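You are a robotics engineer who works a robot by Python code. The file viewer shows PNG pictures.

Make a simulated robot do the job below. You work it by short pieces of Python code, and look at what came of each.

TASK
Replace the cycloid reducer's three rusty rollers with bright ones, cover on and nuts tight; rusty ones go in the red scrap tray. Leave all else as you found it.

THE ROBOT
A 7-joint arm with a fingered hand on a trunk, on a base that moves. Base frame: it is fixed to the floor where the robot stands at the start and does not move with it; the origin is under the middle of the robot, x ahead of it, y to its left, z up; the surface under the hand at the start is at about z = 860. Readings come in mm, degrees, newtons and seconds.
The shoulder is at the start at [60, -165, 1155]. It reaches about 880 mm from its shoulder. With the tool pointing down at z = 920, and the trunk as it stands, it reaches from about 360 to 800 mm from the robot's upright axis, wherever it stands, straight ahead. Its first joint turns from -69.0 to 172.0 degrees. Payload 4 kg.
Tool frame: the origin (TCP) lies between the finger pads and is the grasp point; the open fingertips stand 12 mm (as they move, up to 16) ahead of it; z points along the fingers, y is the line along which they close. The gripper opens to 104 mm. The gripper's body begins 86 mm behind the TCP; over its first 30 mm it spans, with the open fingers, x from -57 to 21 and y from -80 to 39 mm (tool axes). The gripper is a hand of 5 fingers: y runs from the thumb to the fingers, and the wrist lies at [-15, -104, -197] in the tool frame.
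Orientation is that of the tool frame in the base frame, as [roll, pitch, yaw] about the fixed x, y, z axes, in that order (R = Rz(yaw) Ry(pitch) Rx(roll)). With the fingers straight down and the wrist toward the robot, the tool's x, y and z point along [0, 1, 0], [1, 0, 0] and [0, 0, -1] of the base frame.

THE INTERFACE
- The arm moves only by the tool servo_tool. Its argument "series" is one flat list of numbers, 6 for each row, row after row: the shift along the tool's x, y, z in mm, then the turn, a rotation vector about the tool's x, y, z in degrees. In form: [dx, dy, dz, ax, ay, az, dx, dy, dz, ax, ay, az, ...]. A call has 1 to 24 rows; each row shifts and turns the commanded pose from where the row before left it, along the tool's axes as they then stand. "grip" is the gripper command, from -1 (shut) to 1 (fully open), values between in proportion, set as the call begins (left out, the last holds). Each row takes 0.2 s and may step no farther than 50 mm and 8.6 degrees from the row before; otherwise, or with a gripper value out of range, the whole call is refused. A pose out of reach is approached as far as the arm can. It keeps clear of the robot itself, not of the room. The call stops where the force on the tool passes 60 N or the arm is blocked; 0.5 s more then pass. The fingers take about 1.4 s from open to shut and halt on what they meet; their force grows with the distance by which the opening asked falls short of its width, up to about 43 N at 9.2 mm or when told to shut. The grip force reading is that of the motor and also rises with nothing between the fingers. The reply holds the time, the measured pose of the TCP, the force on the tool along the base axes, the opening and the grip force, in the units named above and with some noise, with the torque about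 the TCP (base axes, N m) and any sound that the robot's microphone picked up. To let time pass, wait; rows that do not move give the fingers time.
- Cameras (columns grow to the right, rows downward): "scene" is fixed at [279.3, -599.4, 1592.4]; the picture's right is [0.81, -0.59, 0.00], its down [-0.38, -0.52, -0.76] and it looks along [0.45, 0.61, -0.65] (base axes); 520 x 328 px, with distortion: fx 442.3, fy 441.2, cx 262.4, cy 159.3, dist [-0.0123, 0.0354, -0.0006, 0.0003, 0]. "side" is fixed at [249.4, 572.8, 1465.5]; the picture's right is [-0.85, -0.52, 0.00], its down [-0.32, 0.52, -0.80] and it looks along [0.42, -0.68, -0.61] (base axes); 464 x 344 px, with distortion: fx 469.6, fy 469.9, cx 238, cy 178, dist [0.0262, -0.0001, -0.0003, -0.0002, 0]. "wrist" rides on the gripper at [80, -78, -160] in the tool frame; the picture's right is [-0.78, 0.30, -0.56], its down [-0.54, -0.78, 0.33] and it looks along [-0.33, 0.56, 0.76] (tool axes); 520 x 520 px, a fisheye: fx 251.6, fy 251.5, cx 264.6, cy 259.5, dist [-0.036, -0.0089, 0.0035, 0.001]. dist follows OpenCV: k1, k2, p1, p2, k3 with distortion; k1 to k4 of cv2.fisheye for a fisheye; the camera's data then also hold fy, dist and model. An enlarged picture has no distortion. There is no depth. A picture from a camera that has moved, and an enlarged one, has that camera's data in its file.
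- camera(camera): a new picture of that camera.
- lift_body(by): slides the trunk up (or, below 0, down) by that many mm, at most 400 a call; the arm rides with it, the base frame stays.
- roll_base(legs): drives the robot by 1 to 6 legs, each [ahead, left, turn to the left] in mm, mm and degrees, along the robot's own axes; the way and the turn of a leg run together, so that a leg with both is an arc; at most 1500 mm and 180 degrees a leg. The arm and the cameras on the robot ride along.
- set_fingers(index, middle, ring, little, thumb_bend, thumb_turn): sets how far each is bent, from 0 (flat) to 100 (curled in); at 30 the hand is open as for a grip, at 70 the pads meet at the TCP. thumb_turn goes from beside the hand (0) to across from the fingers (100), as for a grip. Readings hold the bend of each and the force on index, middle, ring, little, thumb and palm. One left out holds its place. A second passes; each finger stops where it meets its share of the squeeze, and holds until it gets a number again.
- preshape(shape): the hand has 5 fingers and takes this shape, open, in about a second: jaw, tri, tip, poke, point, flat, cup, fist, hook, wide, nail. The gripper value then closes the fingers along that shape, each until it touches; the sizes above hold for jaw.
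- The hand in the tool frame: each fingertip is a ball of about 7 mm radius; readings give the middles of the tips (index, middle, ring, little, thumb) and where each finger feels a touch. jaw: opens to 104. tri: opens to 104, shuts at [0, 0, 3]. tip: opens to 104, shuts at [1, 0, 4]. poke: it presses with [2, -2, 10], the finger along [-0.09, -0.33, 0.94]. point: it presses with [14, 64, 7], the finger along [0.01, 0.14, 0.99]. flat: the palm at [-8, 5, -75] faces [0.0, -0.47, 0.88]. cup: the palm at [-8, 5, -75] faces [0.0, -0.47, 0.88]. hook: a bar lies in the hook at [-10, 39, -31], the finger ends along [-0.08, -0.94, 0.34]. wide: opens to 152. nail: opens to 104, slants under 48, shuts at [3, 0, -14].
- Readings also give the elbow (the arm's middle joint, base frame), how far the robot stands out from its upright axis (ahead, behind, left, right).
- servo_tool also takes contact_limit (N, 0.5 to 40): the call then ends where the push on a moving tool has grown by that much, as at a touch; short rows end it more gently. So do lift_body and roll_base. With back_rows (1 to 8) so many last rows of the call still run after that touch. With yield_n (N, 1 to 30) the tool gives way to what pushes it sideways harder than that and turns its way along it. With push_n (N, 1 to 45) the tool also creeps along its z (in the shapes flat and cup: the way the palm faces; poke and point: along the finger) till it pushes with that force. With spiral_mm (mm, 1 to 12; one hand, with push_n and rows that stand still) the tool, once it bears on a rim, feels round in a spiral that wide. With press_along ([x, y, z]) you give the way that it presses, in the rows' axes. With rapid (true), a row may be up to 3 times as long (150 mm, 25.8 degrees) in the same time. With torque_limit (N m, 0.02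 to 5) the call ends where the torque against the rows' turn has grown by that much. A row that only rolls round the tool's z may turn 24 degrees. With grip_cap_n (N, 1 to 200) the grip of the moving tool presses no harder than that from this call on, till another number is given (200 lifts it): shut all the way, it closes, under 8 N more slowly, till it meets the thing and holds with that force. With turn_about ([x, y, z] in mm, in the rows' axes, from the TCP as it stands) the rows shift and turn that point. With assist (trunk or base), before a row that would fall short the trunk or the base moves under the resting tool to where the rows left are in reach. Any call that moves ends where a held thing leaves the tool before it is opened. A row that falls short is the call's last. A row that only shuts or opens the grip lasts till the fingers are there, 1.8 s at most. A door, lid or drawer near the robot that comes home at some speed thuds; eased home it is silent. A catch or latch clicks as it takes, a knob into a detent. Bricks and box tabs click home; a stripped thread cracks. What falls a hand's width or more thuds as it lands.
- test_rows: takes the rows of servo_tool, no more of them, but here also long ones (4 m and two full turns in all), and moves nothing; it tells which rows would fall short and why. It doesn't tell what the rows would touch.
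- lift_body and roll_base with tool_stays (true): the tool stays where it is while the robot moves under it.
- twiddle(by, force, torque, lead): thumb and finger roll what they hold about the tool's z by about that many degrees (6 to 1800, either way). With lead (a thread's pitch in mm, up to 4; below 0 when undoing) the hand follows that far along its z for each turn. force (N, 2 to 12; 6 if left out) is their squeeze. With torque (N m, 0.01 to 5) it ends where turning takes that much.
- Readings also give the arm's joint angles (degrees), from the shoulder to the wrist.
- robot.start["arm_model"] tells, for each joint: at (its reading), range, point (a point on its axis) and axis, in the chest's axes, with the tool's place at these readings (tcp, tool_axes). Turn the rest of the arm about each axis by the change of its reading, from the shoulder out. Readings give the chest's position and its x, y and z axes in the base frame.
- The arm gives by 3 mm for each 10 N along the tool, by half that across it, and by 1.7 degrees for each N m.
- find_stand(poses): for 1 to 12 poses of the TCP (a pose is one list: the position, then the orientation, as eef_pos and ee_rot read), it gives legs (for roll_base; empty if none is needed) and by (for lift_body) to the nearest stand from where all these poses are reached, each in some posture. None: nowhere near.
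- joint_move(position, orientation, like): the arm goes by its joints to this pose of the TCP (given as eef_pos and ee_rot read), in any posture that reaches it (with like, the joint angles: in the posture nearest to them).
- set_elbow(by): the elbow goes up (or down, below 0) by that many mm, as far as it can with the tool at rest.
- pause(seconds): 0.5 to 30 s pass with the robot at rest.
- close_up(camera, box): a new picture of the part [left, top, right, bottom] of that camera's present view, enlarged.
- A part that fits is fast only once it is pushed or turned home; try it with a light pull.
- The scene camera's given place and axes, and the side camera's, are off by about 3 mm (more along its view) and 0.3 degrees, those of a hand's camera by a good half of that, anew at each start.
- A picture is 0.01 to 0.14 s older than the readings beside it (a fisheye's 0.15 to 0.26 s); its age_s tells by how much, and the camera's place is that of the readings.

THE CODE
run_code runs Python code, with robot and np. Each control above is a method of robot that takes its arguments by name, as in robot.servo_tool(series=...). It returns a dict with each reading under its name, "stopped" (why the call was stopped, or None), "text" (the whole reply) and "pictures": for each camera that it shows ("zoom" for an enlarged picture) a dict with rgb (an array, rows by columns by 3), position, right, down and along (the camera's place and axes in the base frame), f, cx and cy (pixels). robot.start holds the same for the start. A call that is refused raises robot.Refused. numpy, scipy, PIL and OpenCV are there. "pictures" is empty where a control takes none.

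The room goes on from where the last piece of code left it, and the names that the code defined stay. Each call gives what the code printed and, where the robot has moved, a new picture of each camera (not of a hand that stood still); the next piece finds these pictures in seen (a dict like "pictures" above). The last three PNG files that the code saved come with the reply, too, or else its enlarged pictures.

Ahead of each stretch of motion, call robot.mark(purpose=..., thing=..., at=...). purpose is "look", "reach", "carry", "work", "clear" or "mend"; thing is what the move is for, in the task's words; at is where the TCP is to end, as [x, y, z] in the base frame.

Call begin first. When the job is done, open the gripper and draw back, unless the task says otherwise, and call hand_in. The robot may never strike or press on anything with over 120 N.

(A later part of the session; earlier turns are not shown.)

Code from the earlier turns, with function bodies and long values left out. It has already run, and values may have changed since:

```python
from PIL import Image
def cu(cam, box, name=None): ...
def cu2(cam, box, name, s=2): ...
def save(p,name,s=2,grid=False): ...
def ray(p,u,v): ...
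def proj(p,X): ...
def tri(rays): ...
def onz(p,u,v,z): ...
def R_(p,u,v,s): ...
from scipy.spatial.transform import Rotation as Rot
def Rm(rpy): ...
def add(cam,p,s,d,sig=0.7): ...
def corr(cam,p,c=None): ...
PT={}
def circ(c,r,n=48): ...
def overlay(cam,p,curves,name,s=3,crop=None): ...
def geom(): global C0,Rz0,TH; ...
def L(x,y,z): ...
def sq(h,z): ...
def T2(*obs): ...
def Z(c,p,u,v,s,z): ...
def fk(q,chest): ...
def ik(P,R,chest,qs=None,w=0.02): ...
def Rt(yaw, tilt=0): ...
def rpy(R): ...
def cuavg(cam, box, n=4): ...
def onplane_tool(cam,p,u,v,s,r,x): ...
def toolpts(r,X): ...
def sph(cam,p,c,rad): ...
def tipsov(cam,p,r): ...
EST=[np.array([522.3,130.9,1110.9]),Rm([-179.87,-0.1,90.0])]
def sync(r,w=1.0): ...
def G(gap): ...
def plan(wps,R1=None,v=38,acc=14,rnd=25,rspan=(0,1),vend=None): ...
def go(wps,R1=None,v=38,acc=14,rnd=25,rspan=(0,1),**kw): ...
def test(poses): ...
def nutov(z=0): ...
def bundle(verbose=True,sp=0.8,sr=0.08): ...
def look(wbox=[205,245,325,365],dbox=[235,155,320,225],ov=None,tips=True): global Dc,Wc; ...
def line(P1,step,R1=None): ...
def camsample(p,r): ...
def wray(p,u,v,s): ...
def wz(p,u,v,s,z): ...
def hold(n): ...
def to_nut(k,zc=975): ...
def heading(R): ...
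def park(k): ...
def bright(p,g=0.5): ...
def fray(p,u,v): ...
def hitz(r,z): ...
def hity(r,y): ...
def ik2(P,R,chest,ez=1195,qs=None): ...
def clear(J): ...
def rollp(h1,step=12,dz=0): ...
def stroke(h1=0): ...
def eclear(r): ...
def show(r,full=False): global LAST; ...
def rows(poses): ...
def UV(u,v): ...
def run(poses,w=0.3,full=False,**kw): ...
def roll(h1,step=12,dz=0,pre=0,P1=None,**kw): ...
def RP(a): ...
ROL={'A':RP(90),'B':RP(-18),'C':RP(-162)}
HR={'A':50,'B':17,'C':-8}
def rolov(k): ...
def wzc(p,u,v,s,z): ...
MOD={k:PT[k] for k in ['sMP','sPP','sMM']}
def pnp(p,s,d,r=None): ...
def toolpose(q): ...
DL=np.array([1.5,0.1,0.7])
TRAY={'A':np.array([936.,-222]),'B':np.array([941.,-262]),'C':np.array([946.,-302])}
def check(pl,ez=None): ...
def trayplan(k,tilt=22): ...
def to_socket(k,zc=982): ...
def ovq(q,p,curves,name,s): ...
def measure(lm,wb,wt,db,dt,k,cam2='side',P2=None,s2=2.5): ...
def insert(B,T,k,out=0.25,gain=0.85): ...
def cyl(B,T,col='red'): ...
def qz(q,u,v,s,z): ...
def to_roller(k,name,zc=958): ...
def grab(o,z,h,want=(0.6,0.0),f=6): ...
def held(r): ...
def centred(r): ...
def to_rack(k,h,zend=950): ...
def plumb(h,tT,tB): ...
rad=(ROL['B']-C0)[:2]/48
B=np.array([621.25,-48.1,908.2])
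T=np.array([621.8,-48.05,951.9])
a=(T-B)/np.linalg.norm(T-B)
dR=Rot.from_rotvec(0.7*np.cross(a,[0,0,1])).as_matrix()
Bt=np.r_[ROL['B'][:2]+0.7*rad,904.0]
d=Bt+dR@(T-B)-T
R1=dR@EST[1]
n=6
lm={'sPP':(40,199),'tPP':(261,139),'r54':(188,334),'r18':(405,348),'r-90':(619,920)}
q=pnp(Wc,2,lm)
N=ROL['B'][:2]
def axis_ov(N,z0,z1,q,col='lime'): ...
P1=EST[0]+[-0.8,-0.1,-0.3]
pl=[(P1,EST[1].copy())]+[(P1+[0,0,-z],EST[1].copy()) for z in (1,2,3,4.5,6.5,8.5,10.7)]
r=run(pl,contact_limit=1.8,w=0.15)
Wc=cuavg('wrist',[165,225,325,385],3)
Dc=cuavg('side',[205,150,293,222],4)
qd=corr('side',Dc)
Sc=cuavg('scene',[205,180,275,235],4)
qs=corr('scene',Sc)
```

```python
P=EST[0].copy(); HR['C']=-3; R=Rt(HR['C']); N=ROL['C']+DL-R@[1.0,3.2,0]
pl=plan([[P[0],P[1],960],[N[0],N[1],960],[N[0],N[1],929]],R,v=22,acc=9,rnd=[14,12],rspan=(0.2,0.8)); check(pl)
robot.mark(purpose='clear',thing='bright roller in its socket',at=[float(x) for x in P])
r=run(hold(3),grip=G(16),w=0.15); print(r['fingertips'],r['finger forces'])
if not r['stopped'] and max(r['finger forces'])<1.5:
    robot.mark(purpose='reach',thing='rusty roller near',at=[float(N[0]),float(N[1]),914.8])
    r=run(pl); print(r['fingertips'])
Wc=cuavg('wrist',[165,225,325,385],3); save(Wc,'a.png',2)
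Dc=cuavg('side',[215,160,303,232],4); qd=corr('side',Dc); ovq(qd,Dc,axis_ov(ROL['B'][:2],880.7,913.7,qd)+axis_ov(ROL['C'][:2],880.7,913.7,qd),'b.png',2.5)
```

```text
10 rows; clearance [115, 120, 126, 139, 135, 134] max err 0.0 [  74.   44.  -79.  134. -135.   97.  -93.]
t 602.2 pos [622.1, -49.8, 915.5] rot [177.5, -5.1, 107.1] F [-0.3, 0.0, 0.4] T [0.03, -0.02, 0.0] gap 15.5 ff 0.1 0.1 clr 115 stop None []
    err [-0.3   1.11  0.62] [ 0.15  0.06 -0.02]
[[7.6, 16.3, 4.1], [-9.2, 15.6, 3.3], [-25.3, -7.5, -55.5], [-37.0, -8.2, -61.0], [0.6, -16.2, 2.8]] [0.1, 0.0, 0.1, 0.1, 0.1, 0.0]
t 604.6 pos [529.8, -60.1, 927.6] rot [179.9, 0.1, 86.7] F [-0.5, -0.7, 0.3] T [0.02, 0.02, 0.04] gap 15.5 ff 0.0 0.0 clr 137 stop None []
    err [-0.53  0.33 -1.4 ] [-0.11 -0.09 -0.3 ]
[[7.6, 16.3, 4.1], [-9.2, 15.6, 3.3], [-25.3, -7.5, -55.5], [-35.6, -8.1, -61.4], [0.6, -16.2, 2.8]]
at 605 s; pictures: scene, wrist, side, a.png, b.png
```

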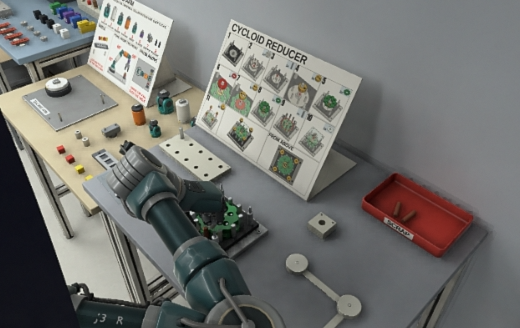

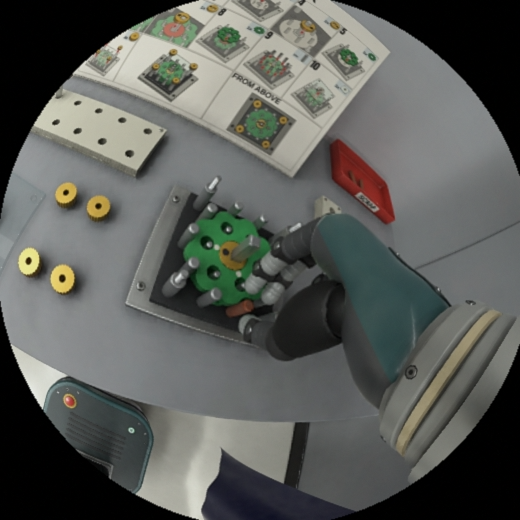

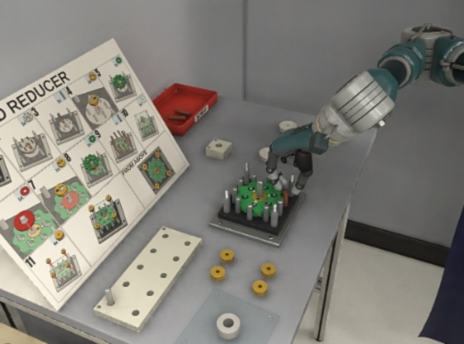

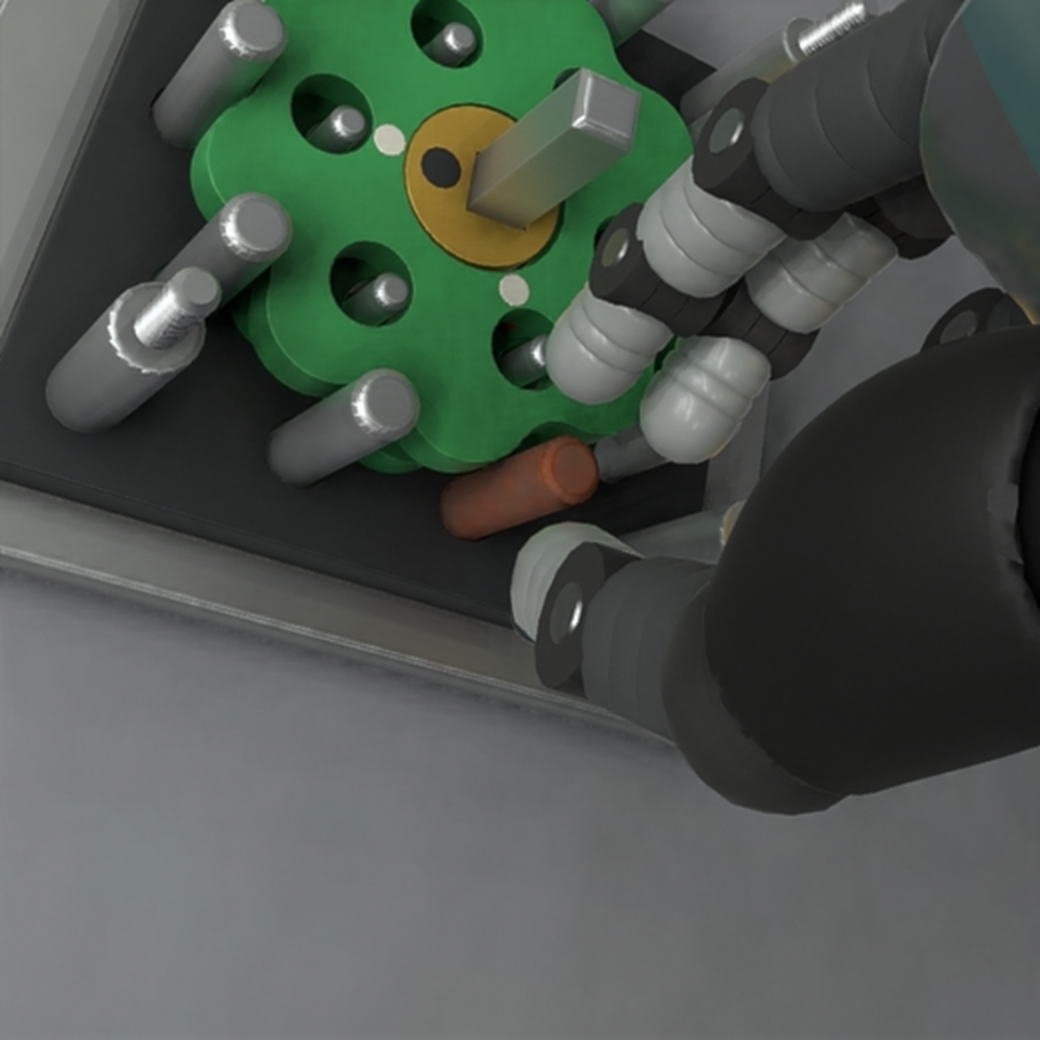

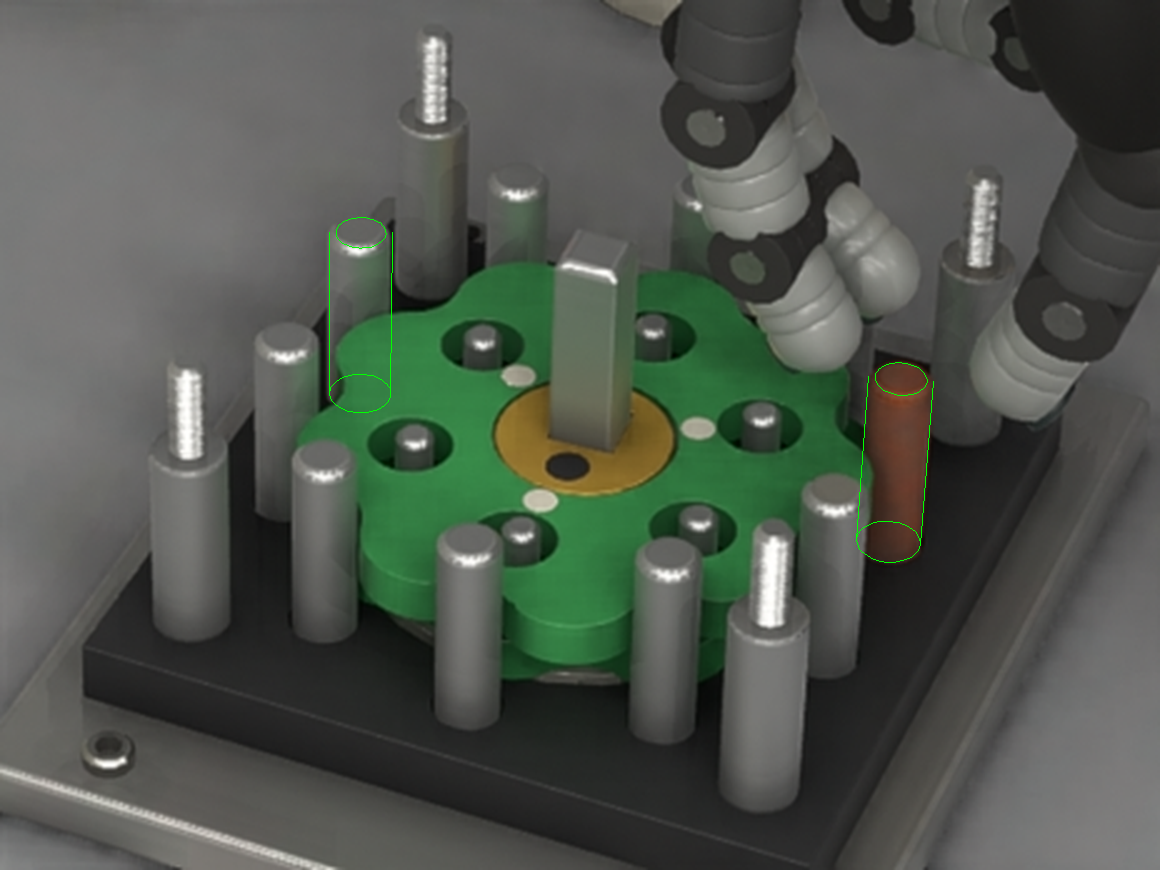

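```python
q=pnp(Wc,2,{'r90':(258,26),'r126':(261,227),'tMP':(199,289),'r162':(391,400),'r-162':(573,468)})
Pm,Rq=toolpose(q); print(Pm,EST[0]-Pm,heading(Rq))
for k in ['r-162','r-126','r162','tMM']: print(k,Rq.T@(MOD[k]-Pm))
sh=qz(q,607,108,2,935.9); print('shaft',sh,Rq.T@(sh-Pm))
print(wzc(Wc,573,468,2,Pm[2]-913.7))
```

```text
pnp [ 0.72 -0.21  0.06 -0.08 -0.05  0.02] res [-0.8  0.6 -0.3 -1.1  2.2 -1.1 -0.7  1.4  0.2  0.4]
[528.22 -60.15 928.46] [ 1.95 -0.17  0.12] -3.2727205546046156
r-162 [ 0.72  3.84 14.75]
r-126 [-19.65  25.41  14.79]
r162 [29.87 -1.65 14.68]
tMM [-31.2    8.44  -4.07]
shaft [573.85 -37.   935.9 ] [25.7  44.23 -7.54]
[ 0.83  3.91 14.76]
at 605 s; pictures: none, as the robot has not moved
```

```python
T=EST[0]+EST[1]@[0.8-1.0,3.85-3.2,0]; T[2]=914.6
r=run(line(T,3.5),contact_limit=2.5,w=0.15); print(r['finger forces'])
if not r['stopped']:
    r=run(hold(1),grip=-1,grip_cap_n=8,w=0.15); print(r['fingertips'],r.get('touch'),r['finger forces'])
Wc=cuavg('wrist',[205,245,325,365],3); save(Wc,'a.png',2)
Dc=cuavg('side',[230,160,318,232],4); qd=corr('side',Dc); ovq(qd,Dc,axis_ov(ROL['C'][:2],880.7,913.7,qd),'b.png',2.5)
```

```text
t 605.7 pos [529.8, -61.5, 913.9] rot [-180.0, 0.1, 86.8] F [-0.4, 0.9, -0.3] T [0.02, -0.01, 0.0] gap 15.5 ff 0.0 0.1 clr 135 stop None []
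    err [-1.01 -0.94 -0.7 ] [-0.07  0.03 -0.11]
[0.0, 0.1, 0.0, 0.1, 0.1, 0.0]
t 607.2 pos [530.0, -61.5, 914.2] rot [179.9, 0.1, 86.8] F [-0.2, 0.4, 1.1] T [0.03, 0.0, -0.01] gap 1.0 ff 5.2 6.4 clr 135 stop None []
    err [-0.66 -0.8  -0.29] [-0.06 -0.07 -0.09]
[[8.8, 6.2, 3.7], [-9.5, 6.0, 3.3], [-24.9, -6.8, -60.9], [-36.1, -8.3, -67.0], [-0.4, -7.7, 3.1]] [[5.3, 3.9, 4.1], [-6.1, 4.5, 2.9], None, None, [0.3, -2.8, 3.9]] [5.2, 4.1, 0.0, 0.1, 6.4, 0.1]
at 607 s; pictures: scene, wrist, side, a.png, b.png
```

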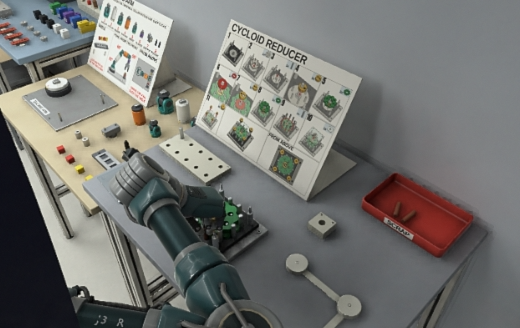

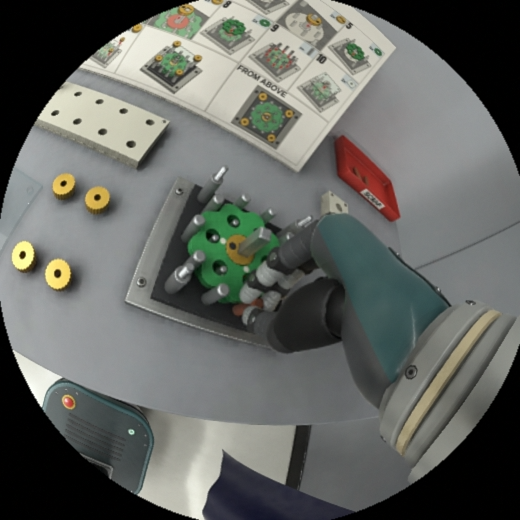

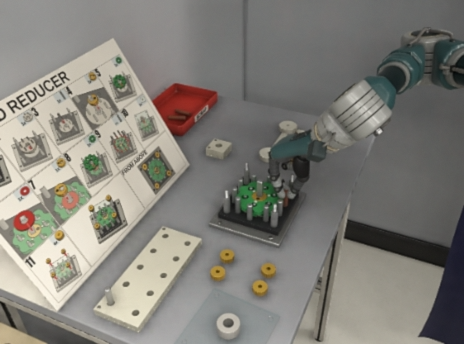

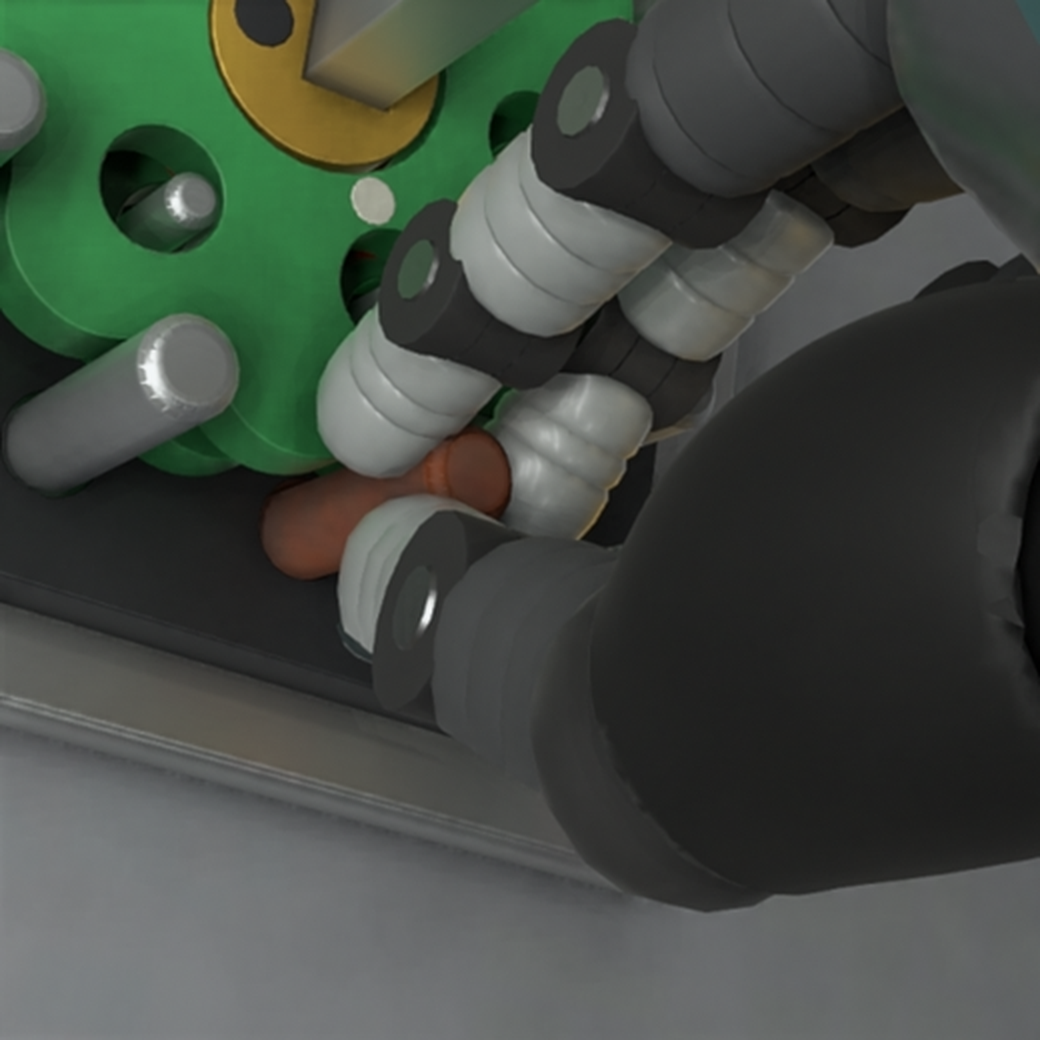

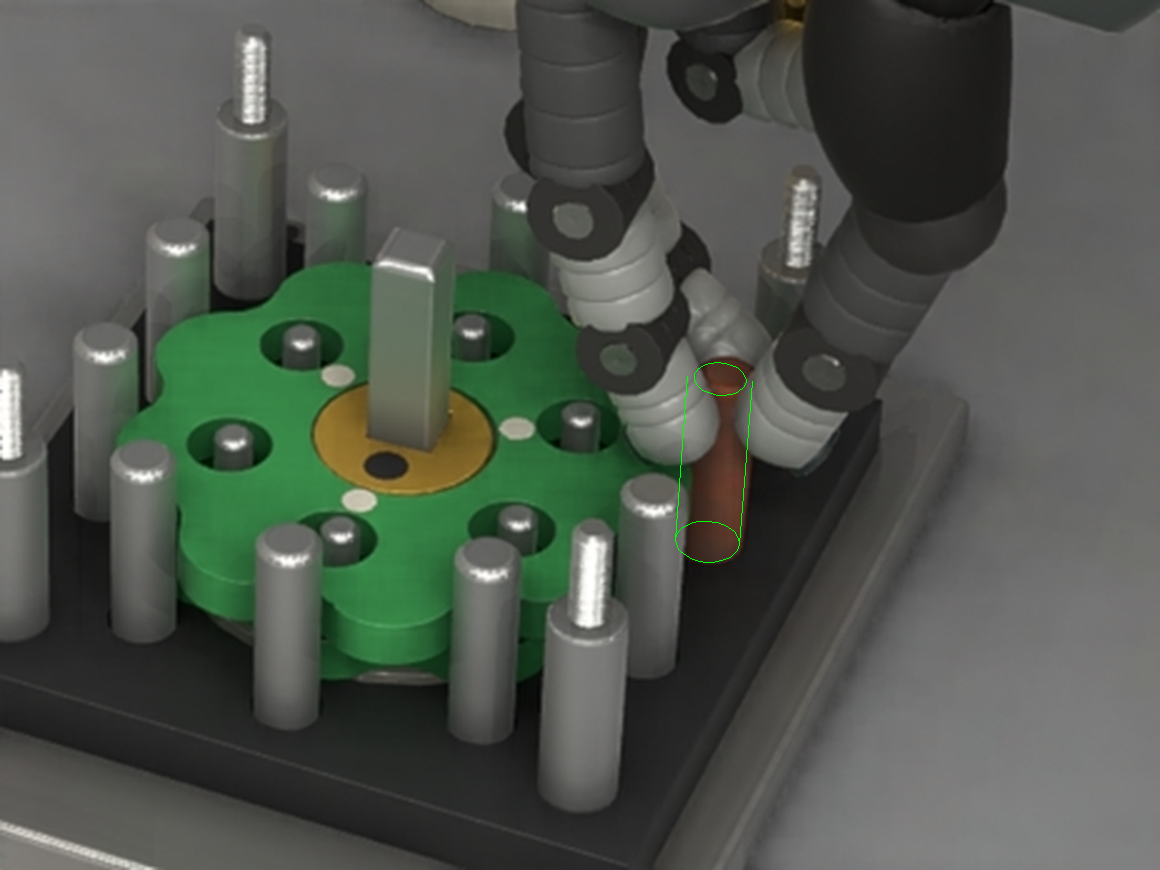

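```python
pl,T=trayplan('C')
robot.mark(purpose='carry',thing='rusty roller to the scrap tray',at=[float(x) for x in T])
P=EST[0].copy()
r=run(line(P+[0,0,36],4.5),contact_limit=4,w=0.15); print(r['fingertips'],r.get('touch'),r['finger forces'])
Wc=cuavg('wrist',[205,245,325,365],3); save(Wc,'a.png',2)
Dc=cuavg('side',[230,150,318,222],4); save(Dc,'b.png',2.5)
Sc=cuavg('scene',[345,150,495,270],2); save(Sc,'c.png',2)
pl,T=trayplan('C'); check(pl); print(T); print(test(pl))
```

```text
t 609.3 pos [531.1, -60.1, 948.7] rot [179.9, 0.1, 86.8] F [0.2, 0.4, 0.0] T [-0.04, 0.04, 0.01] gap 1.5 ff 5.3 6.3 clr 139 stop None []
    err [ 0.54  0.72 -1.75] [-0.05 -0.06 -0.08]
[[8.8, 6.2, 3.7], [-10.1, 6.5, 3.0], [-24.7, -4.7, -65.2], [-37.5, -6.2, -69.8], [-0.4, -7.7, 3.1]] [[4.0, 3.3, 3.7], [-5.3, 4.4, 2.3], None, None, [0.4, -1.8, 3.7]] [5.3, 5.1, 0.0, 0.0, 6.3, 0.0]
20 rows; clearance [137, 143, 116, 93, 84, 86, 100, 131, 171, 190, 192] max err 0.0 [  82.   32.  -93.   39. -103.   21. -163.]
[ 929.89 -302.    907.37]
every row is in reach
fingertips at the last pose, as now bent (base frame): [[937.0, -292.0, 906.0], [937.0, -311.0, 907.0], [901.0, -326.0, 966.0], [898.0, -338.0, 970.0], [924.0, -301.0, 902.0]]
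None
at 609 s; pictures: scene, wrist, side, a.png, b.png, c.png
```

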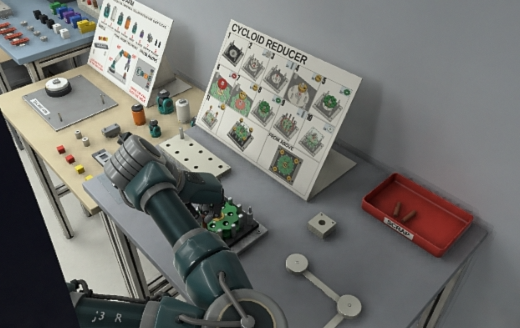

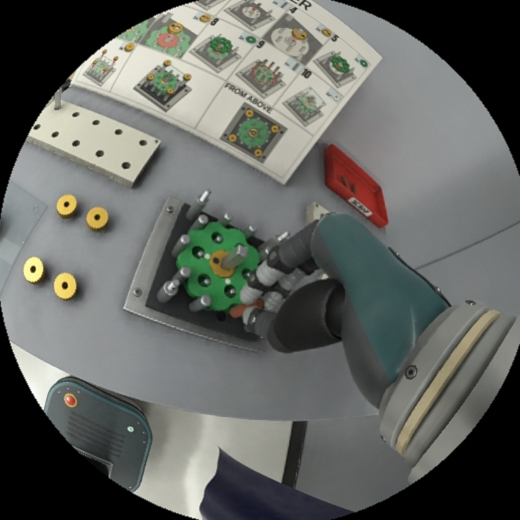

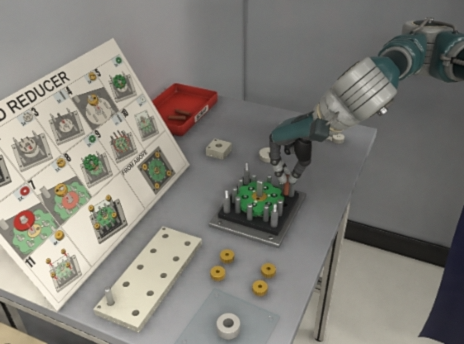

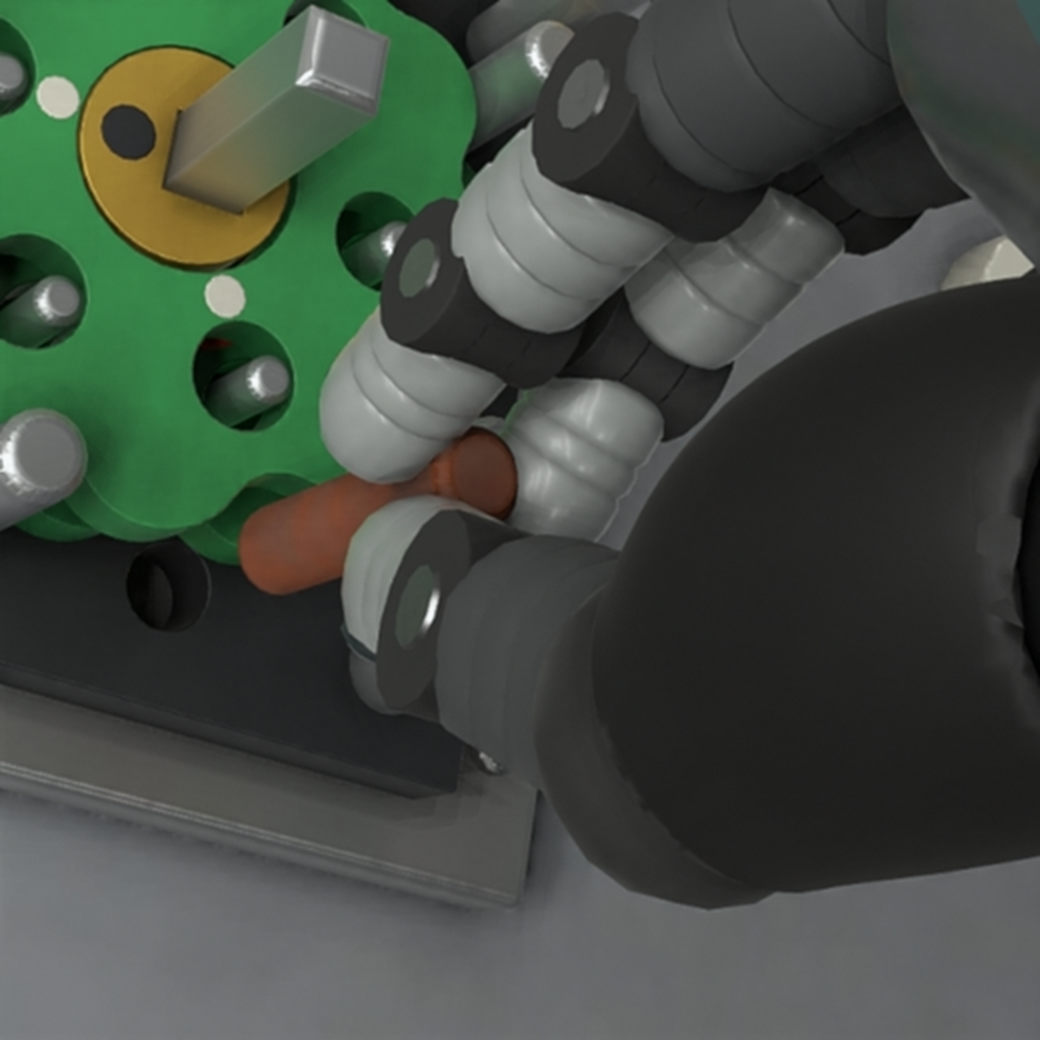

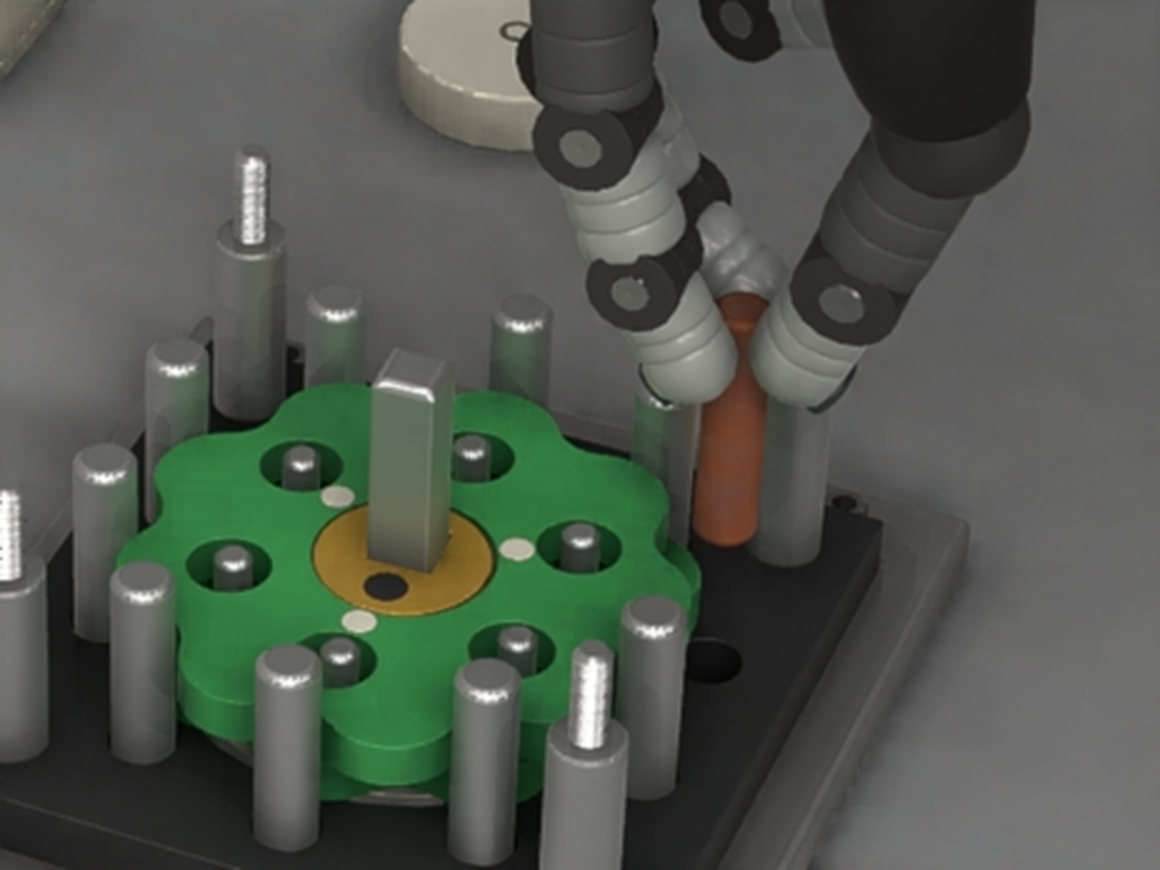

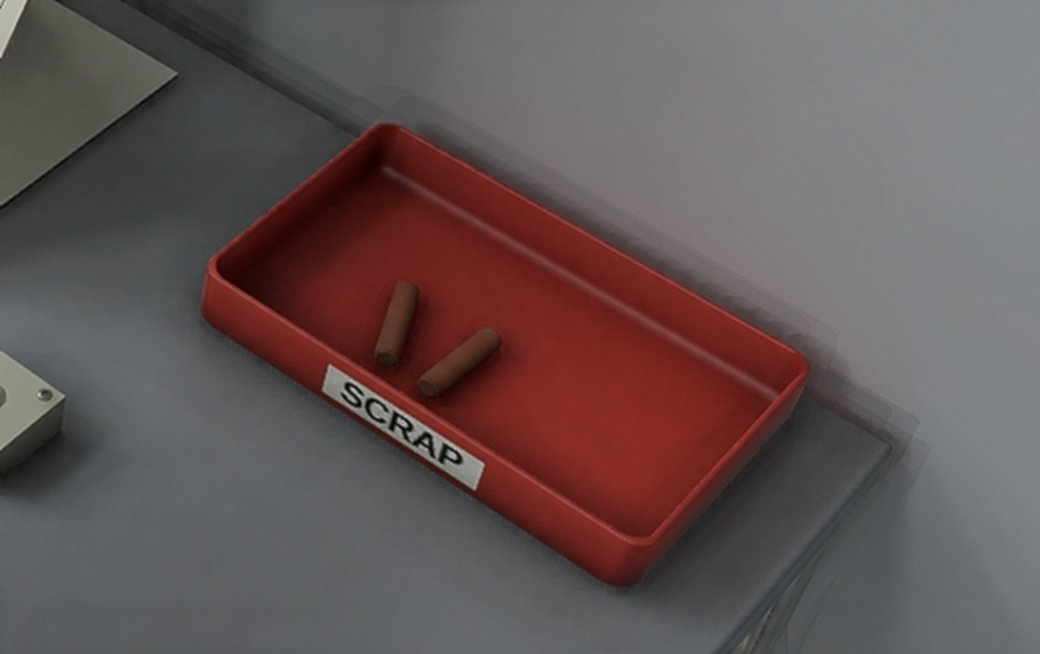

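```python
P=EST[0].copy(); R=Rt(0,22); Bq=np.r_[TRAY['C']+[0,4],867.5]; T=Bq-R@[0,1.5,43.5]
pl=plan([[P[0],P[1],1000],[715,-135,995],[T[0]-25,T[1]+5,985],T],R,v=36,acc=9,rnd=[22,80,55],rspan=(0.07,0.75)); check(pl)
print(np.round([p[0]+p[1]@[0,1.5,43.5] for p in pl[:8]]))
r=run(pl,grip_cap_n=5.5); print(r['fingertips'],r['finger forces'])
Sc=cuavg('scene',[345,150,495,270],2); save(Sc,'c.png',2)
```

```text
20 rows; clearance [137, 143, 127, 116, 111, 108, 112, 135, 170, 188, 190] max err 0.0 [  81.   33.  -93.   40. -106.   22. -160.]
[[ 532.  -61.  911.]
 [ 532.  -61.  924.]
 [ 534.  -61.  944.]
 [ 558.  -71.  956.]
 [ 592.  -84.  955.]
 [ 625.  -97.  954.]
 [ 659. -110.  954.]
 [ 692. -125.  953.]]
t 614.2 pos [927.3, -296.8, 907.9] rot [158.0, -0.2, 90.2] F [-0.2, -0.6, -1.1] T [0.01, 0.04, 0.0] gap 0.5 ff 5.6 3.9 clr 184 stop None []
    err [-1.01  1.2   0.63] [0.2 0.  0.2]
[[9.4, 4.4, 4.4], [-7.8, 6.4, 3.4], [-24.8, -4.5, -65.0], [-37.5, -6.2, -69.8], [0.9, -6.8, 1.7]] [5.6, 6.4, 0.1, 0.0, 3.9, 0.1]
at 614 s; pictures: scene, wrist, side, c.png
```

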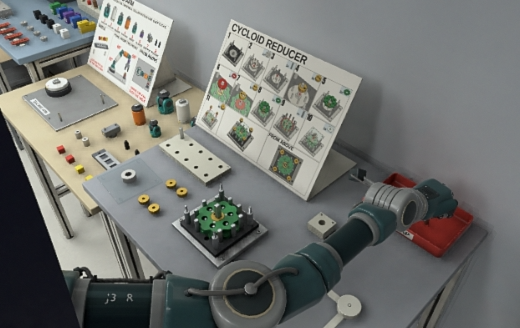

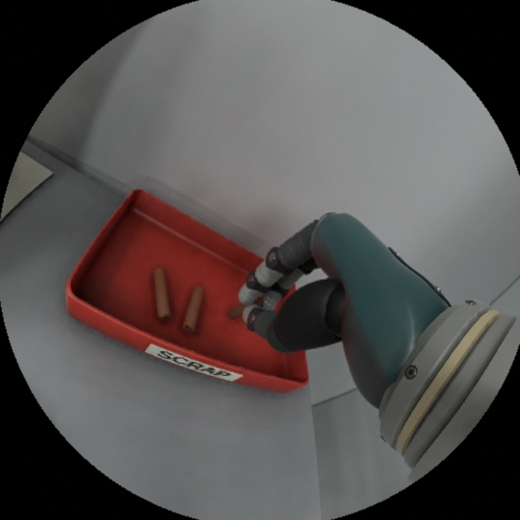

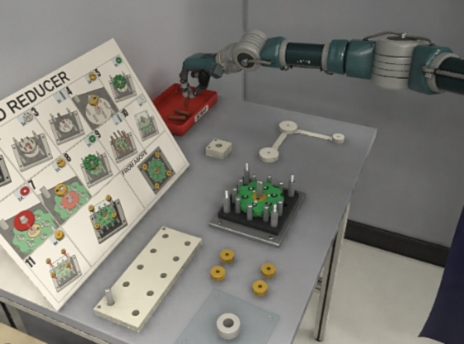

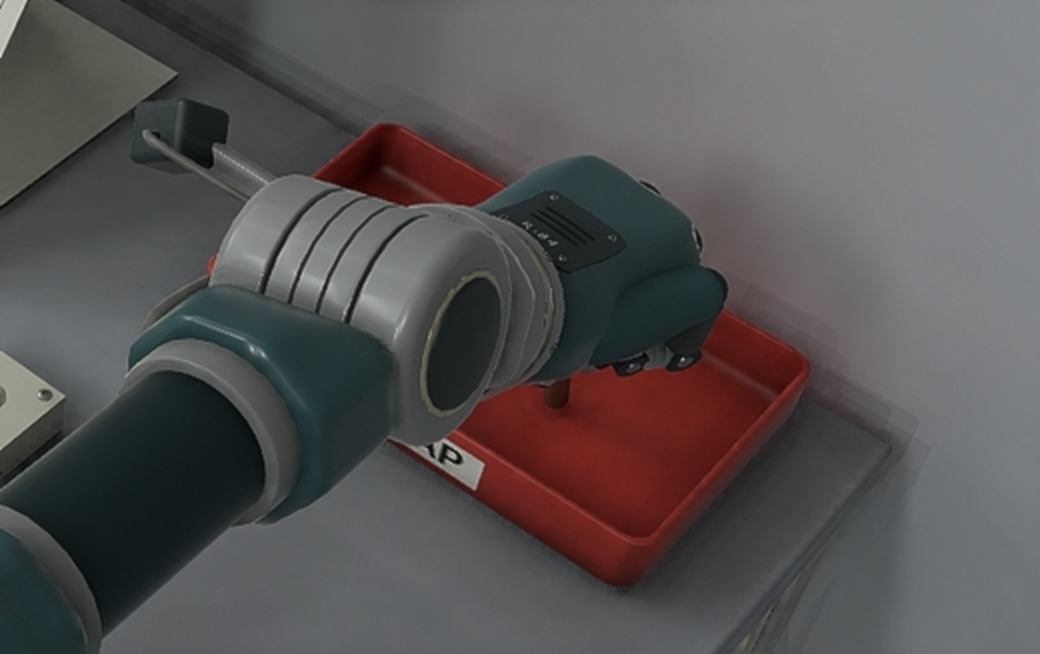

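```python
S10=cuavg('scene',[175,177,262,260],4); D10=cuavg('side',[215,160,303,232],4)
P=EST[0].copy(); R=Rt(17); K=PT['k3']+DL+[-0.9,0,0]-R@[0.5,2.5,0]
pl=plan([[P[0]-22,P[1]+4,985],[715,-135,990],[645,100,990],[K[0],K[1],978],[K[0],K[1],924]],R,v=44,acc=11,rnd=[45,90,80,36],rspan=(0.08,0.8)); check(pl)
robot.mark(purpose='clear',thing='rusty roller in the scrap tray',at=[float(x) for x in P])
r=run(hold(3),grip=G(19)); 
robot.mark(purpose='reach',thing='bright roller',at=[float(K[0]),float(K[1]),908.3])
r=run(pl)
Wc=cuavg('wrist',[205,245,325,365],3); save(Wc,'a.png',2)
Dc=cuavg('side',[75,255,155,335],3); save(Dc,'b.png',2)
Sc=cuavg('scene',[345,150,495,270],2); save(Sc,'c.png',2)
```

```text
22 rows; clearance [185, 169, 134, 111, 114, 154, 209, 260, 292, 292, 292, 292] max err 0.0 [  77.  -13.  -79.   66. -139.   79. -119.]
t 615.7 pos [927.1, -296.7, 907.8] rot [158.0, -0.2, 90.2] F [0.8, 0.1, -0.3] T [-0.02, -0.01, -0.02] gap 20.8 ff 0.0 0.0 clr 184 stop None []
    err [-0.91  0.94  0.34] [0.14 0.   0.14]
t 621.1 pos [657.8, 278.9, 924.0] rot [179.8, 0.3, 107.0] F [0.7, -0.6, -0.3] T [0.0, -0.04, -0.01] gap 20.8 ff 0.1 0.0 clr 296 stop None []
    err [1.92 0.74 0.  ] [-0.23 -0.28  0.  ]
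at 621 s; pictures: scene, wrist, side, a.png, b.png, c.png
```

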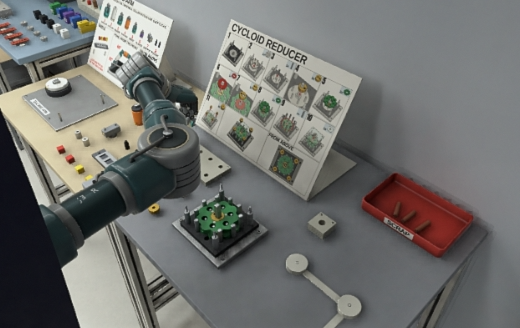

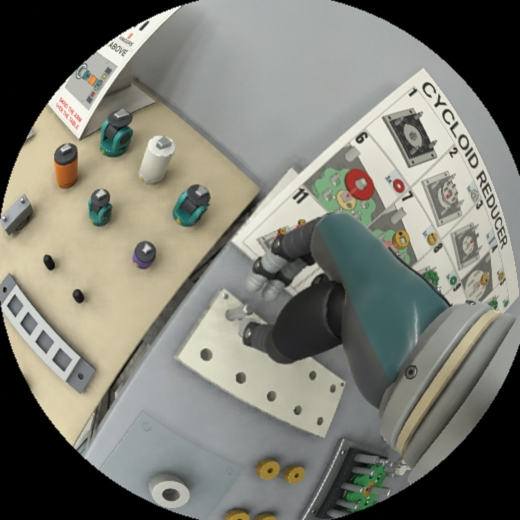

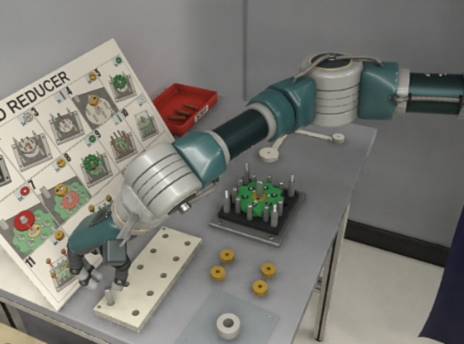

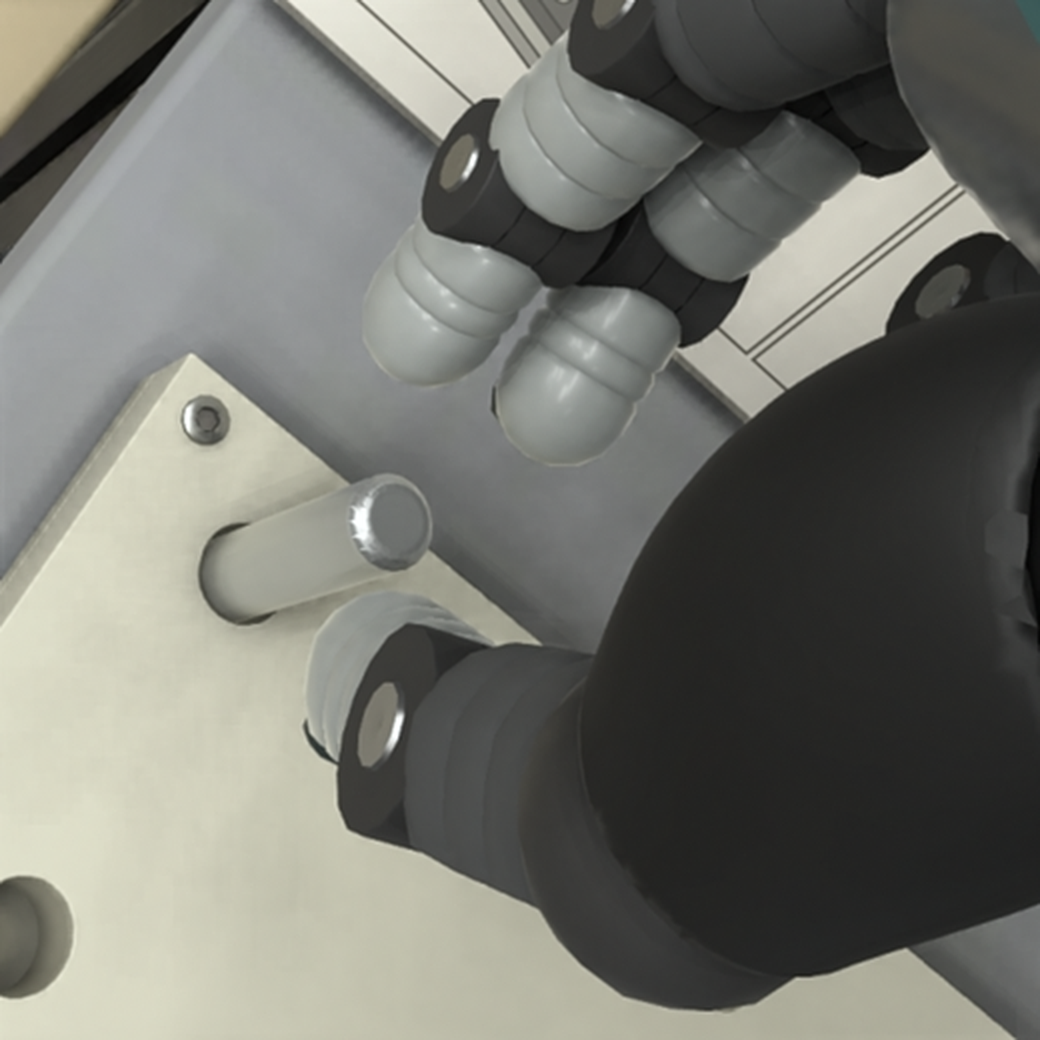

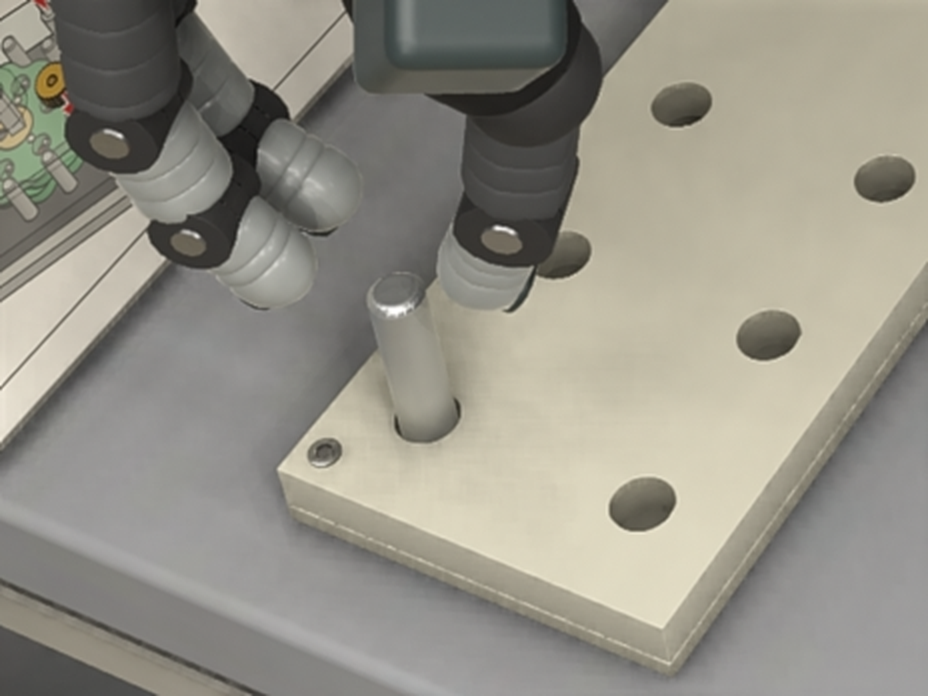

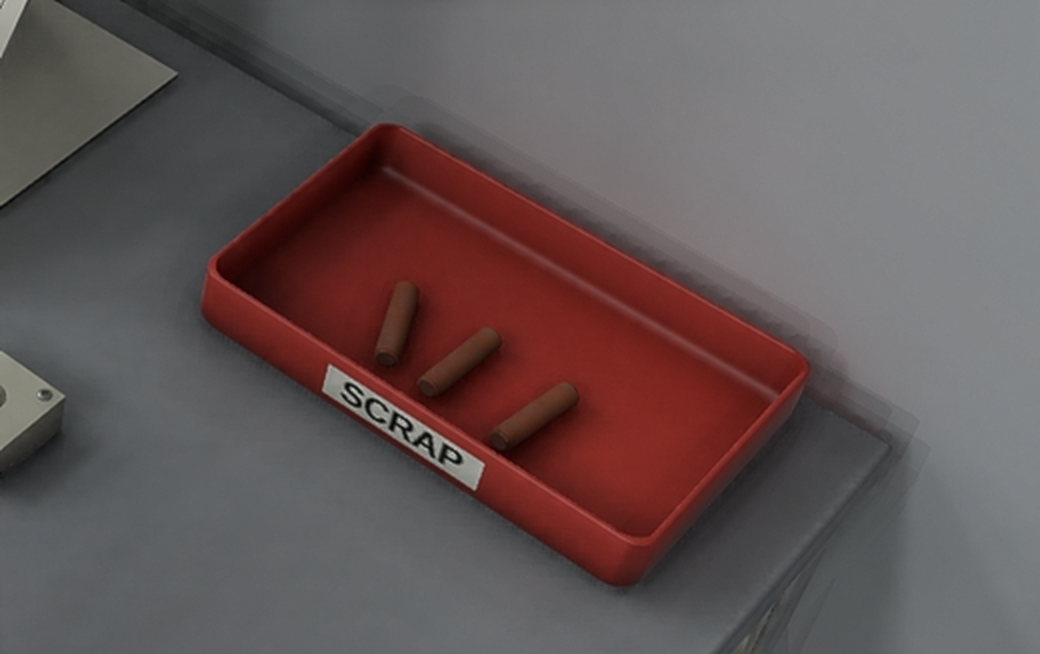

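```python
o=wzc(Wc,395,521,2,EST[0][2]-0.7-908.15); print(o)
T=EST[0]+EST[1]@[o[0]-0.5,o[1]-2.5,0]; T[2]=908.5; print(T-EST[0])
if np.linalg.norm((T-EST[0])[:2])<3.5:
    r=run(line(T,5,Rt(17)),contact_limit=3,w=0.15)
    Wc=cuavg('wrist',[205,245,325,365],3); save(Wc,'a.png',2)
```

```text
[-0.55  1.17 15.15]
[ -0.97  -1.39 -15.5 ]
t 622.3 pos [655.5, 277.1, 907.7] rot [179.8, 0.3, 107.0] F [-0.3, -0.5, 0.7] T [-0.01, 0.02, 0.0] gap 20.8 ff 0.0 0.1 clr 296 stop None []
    err [ 0.01  0.11 -0.8 ] [-0.23 -0.28  0.  ]
at 622 s; pictures: scene, wrist, side, a.png
```

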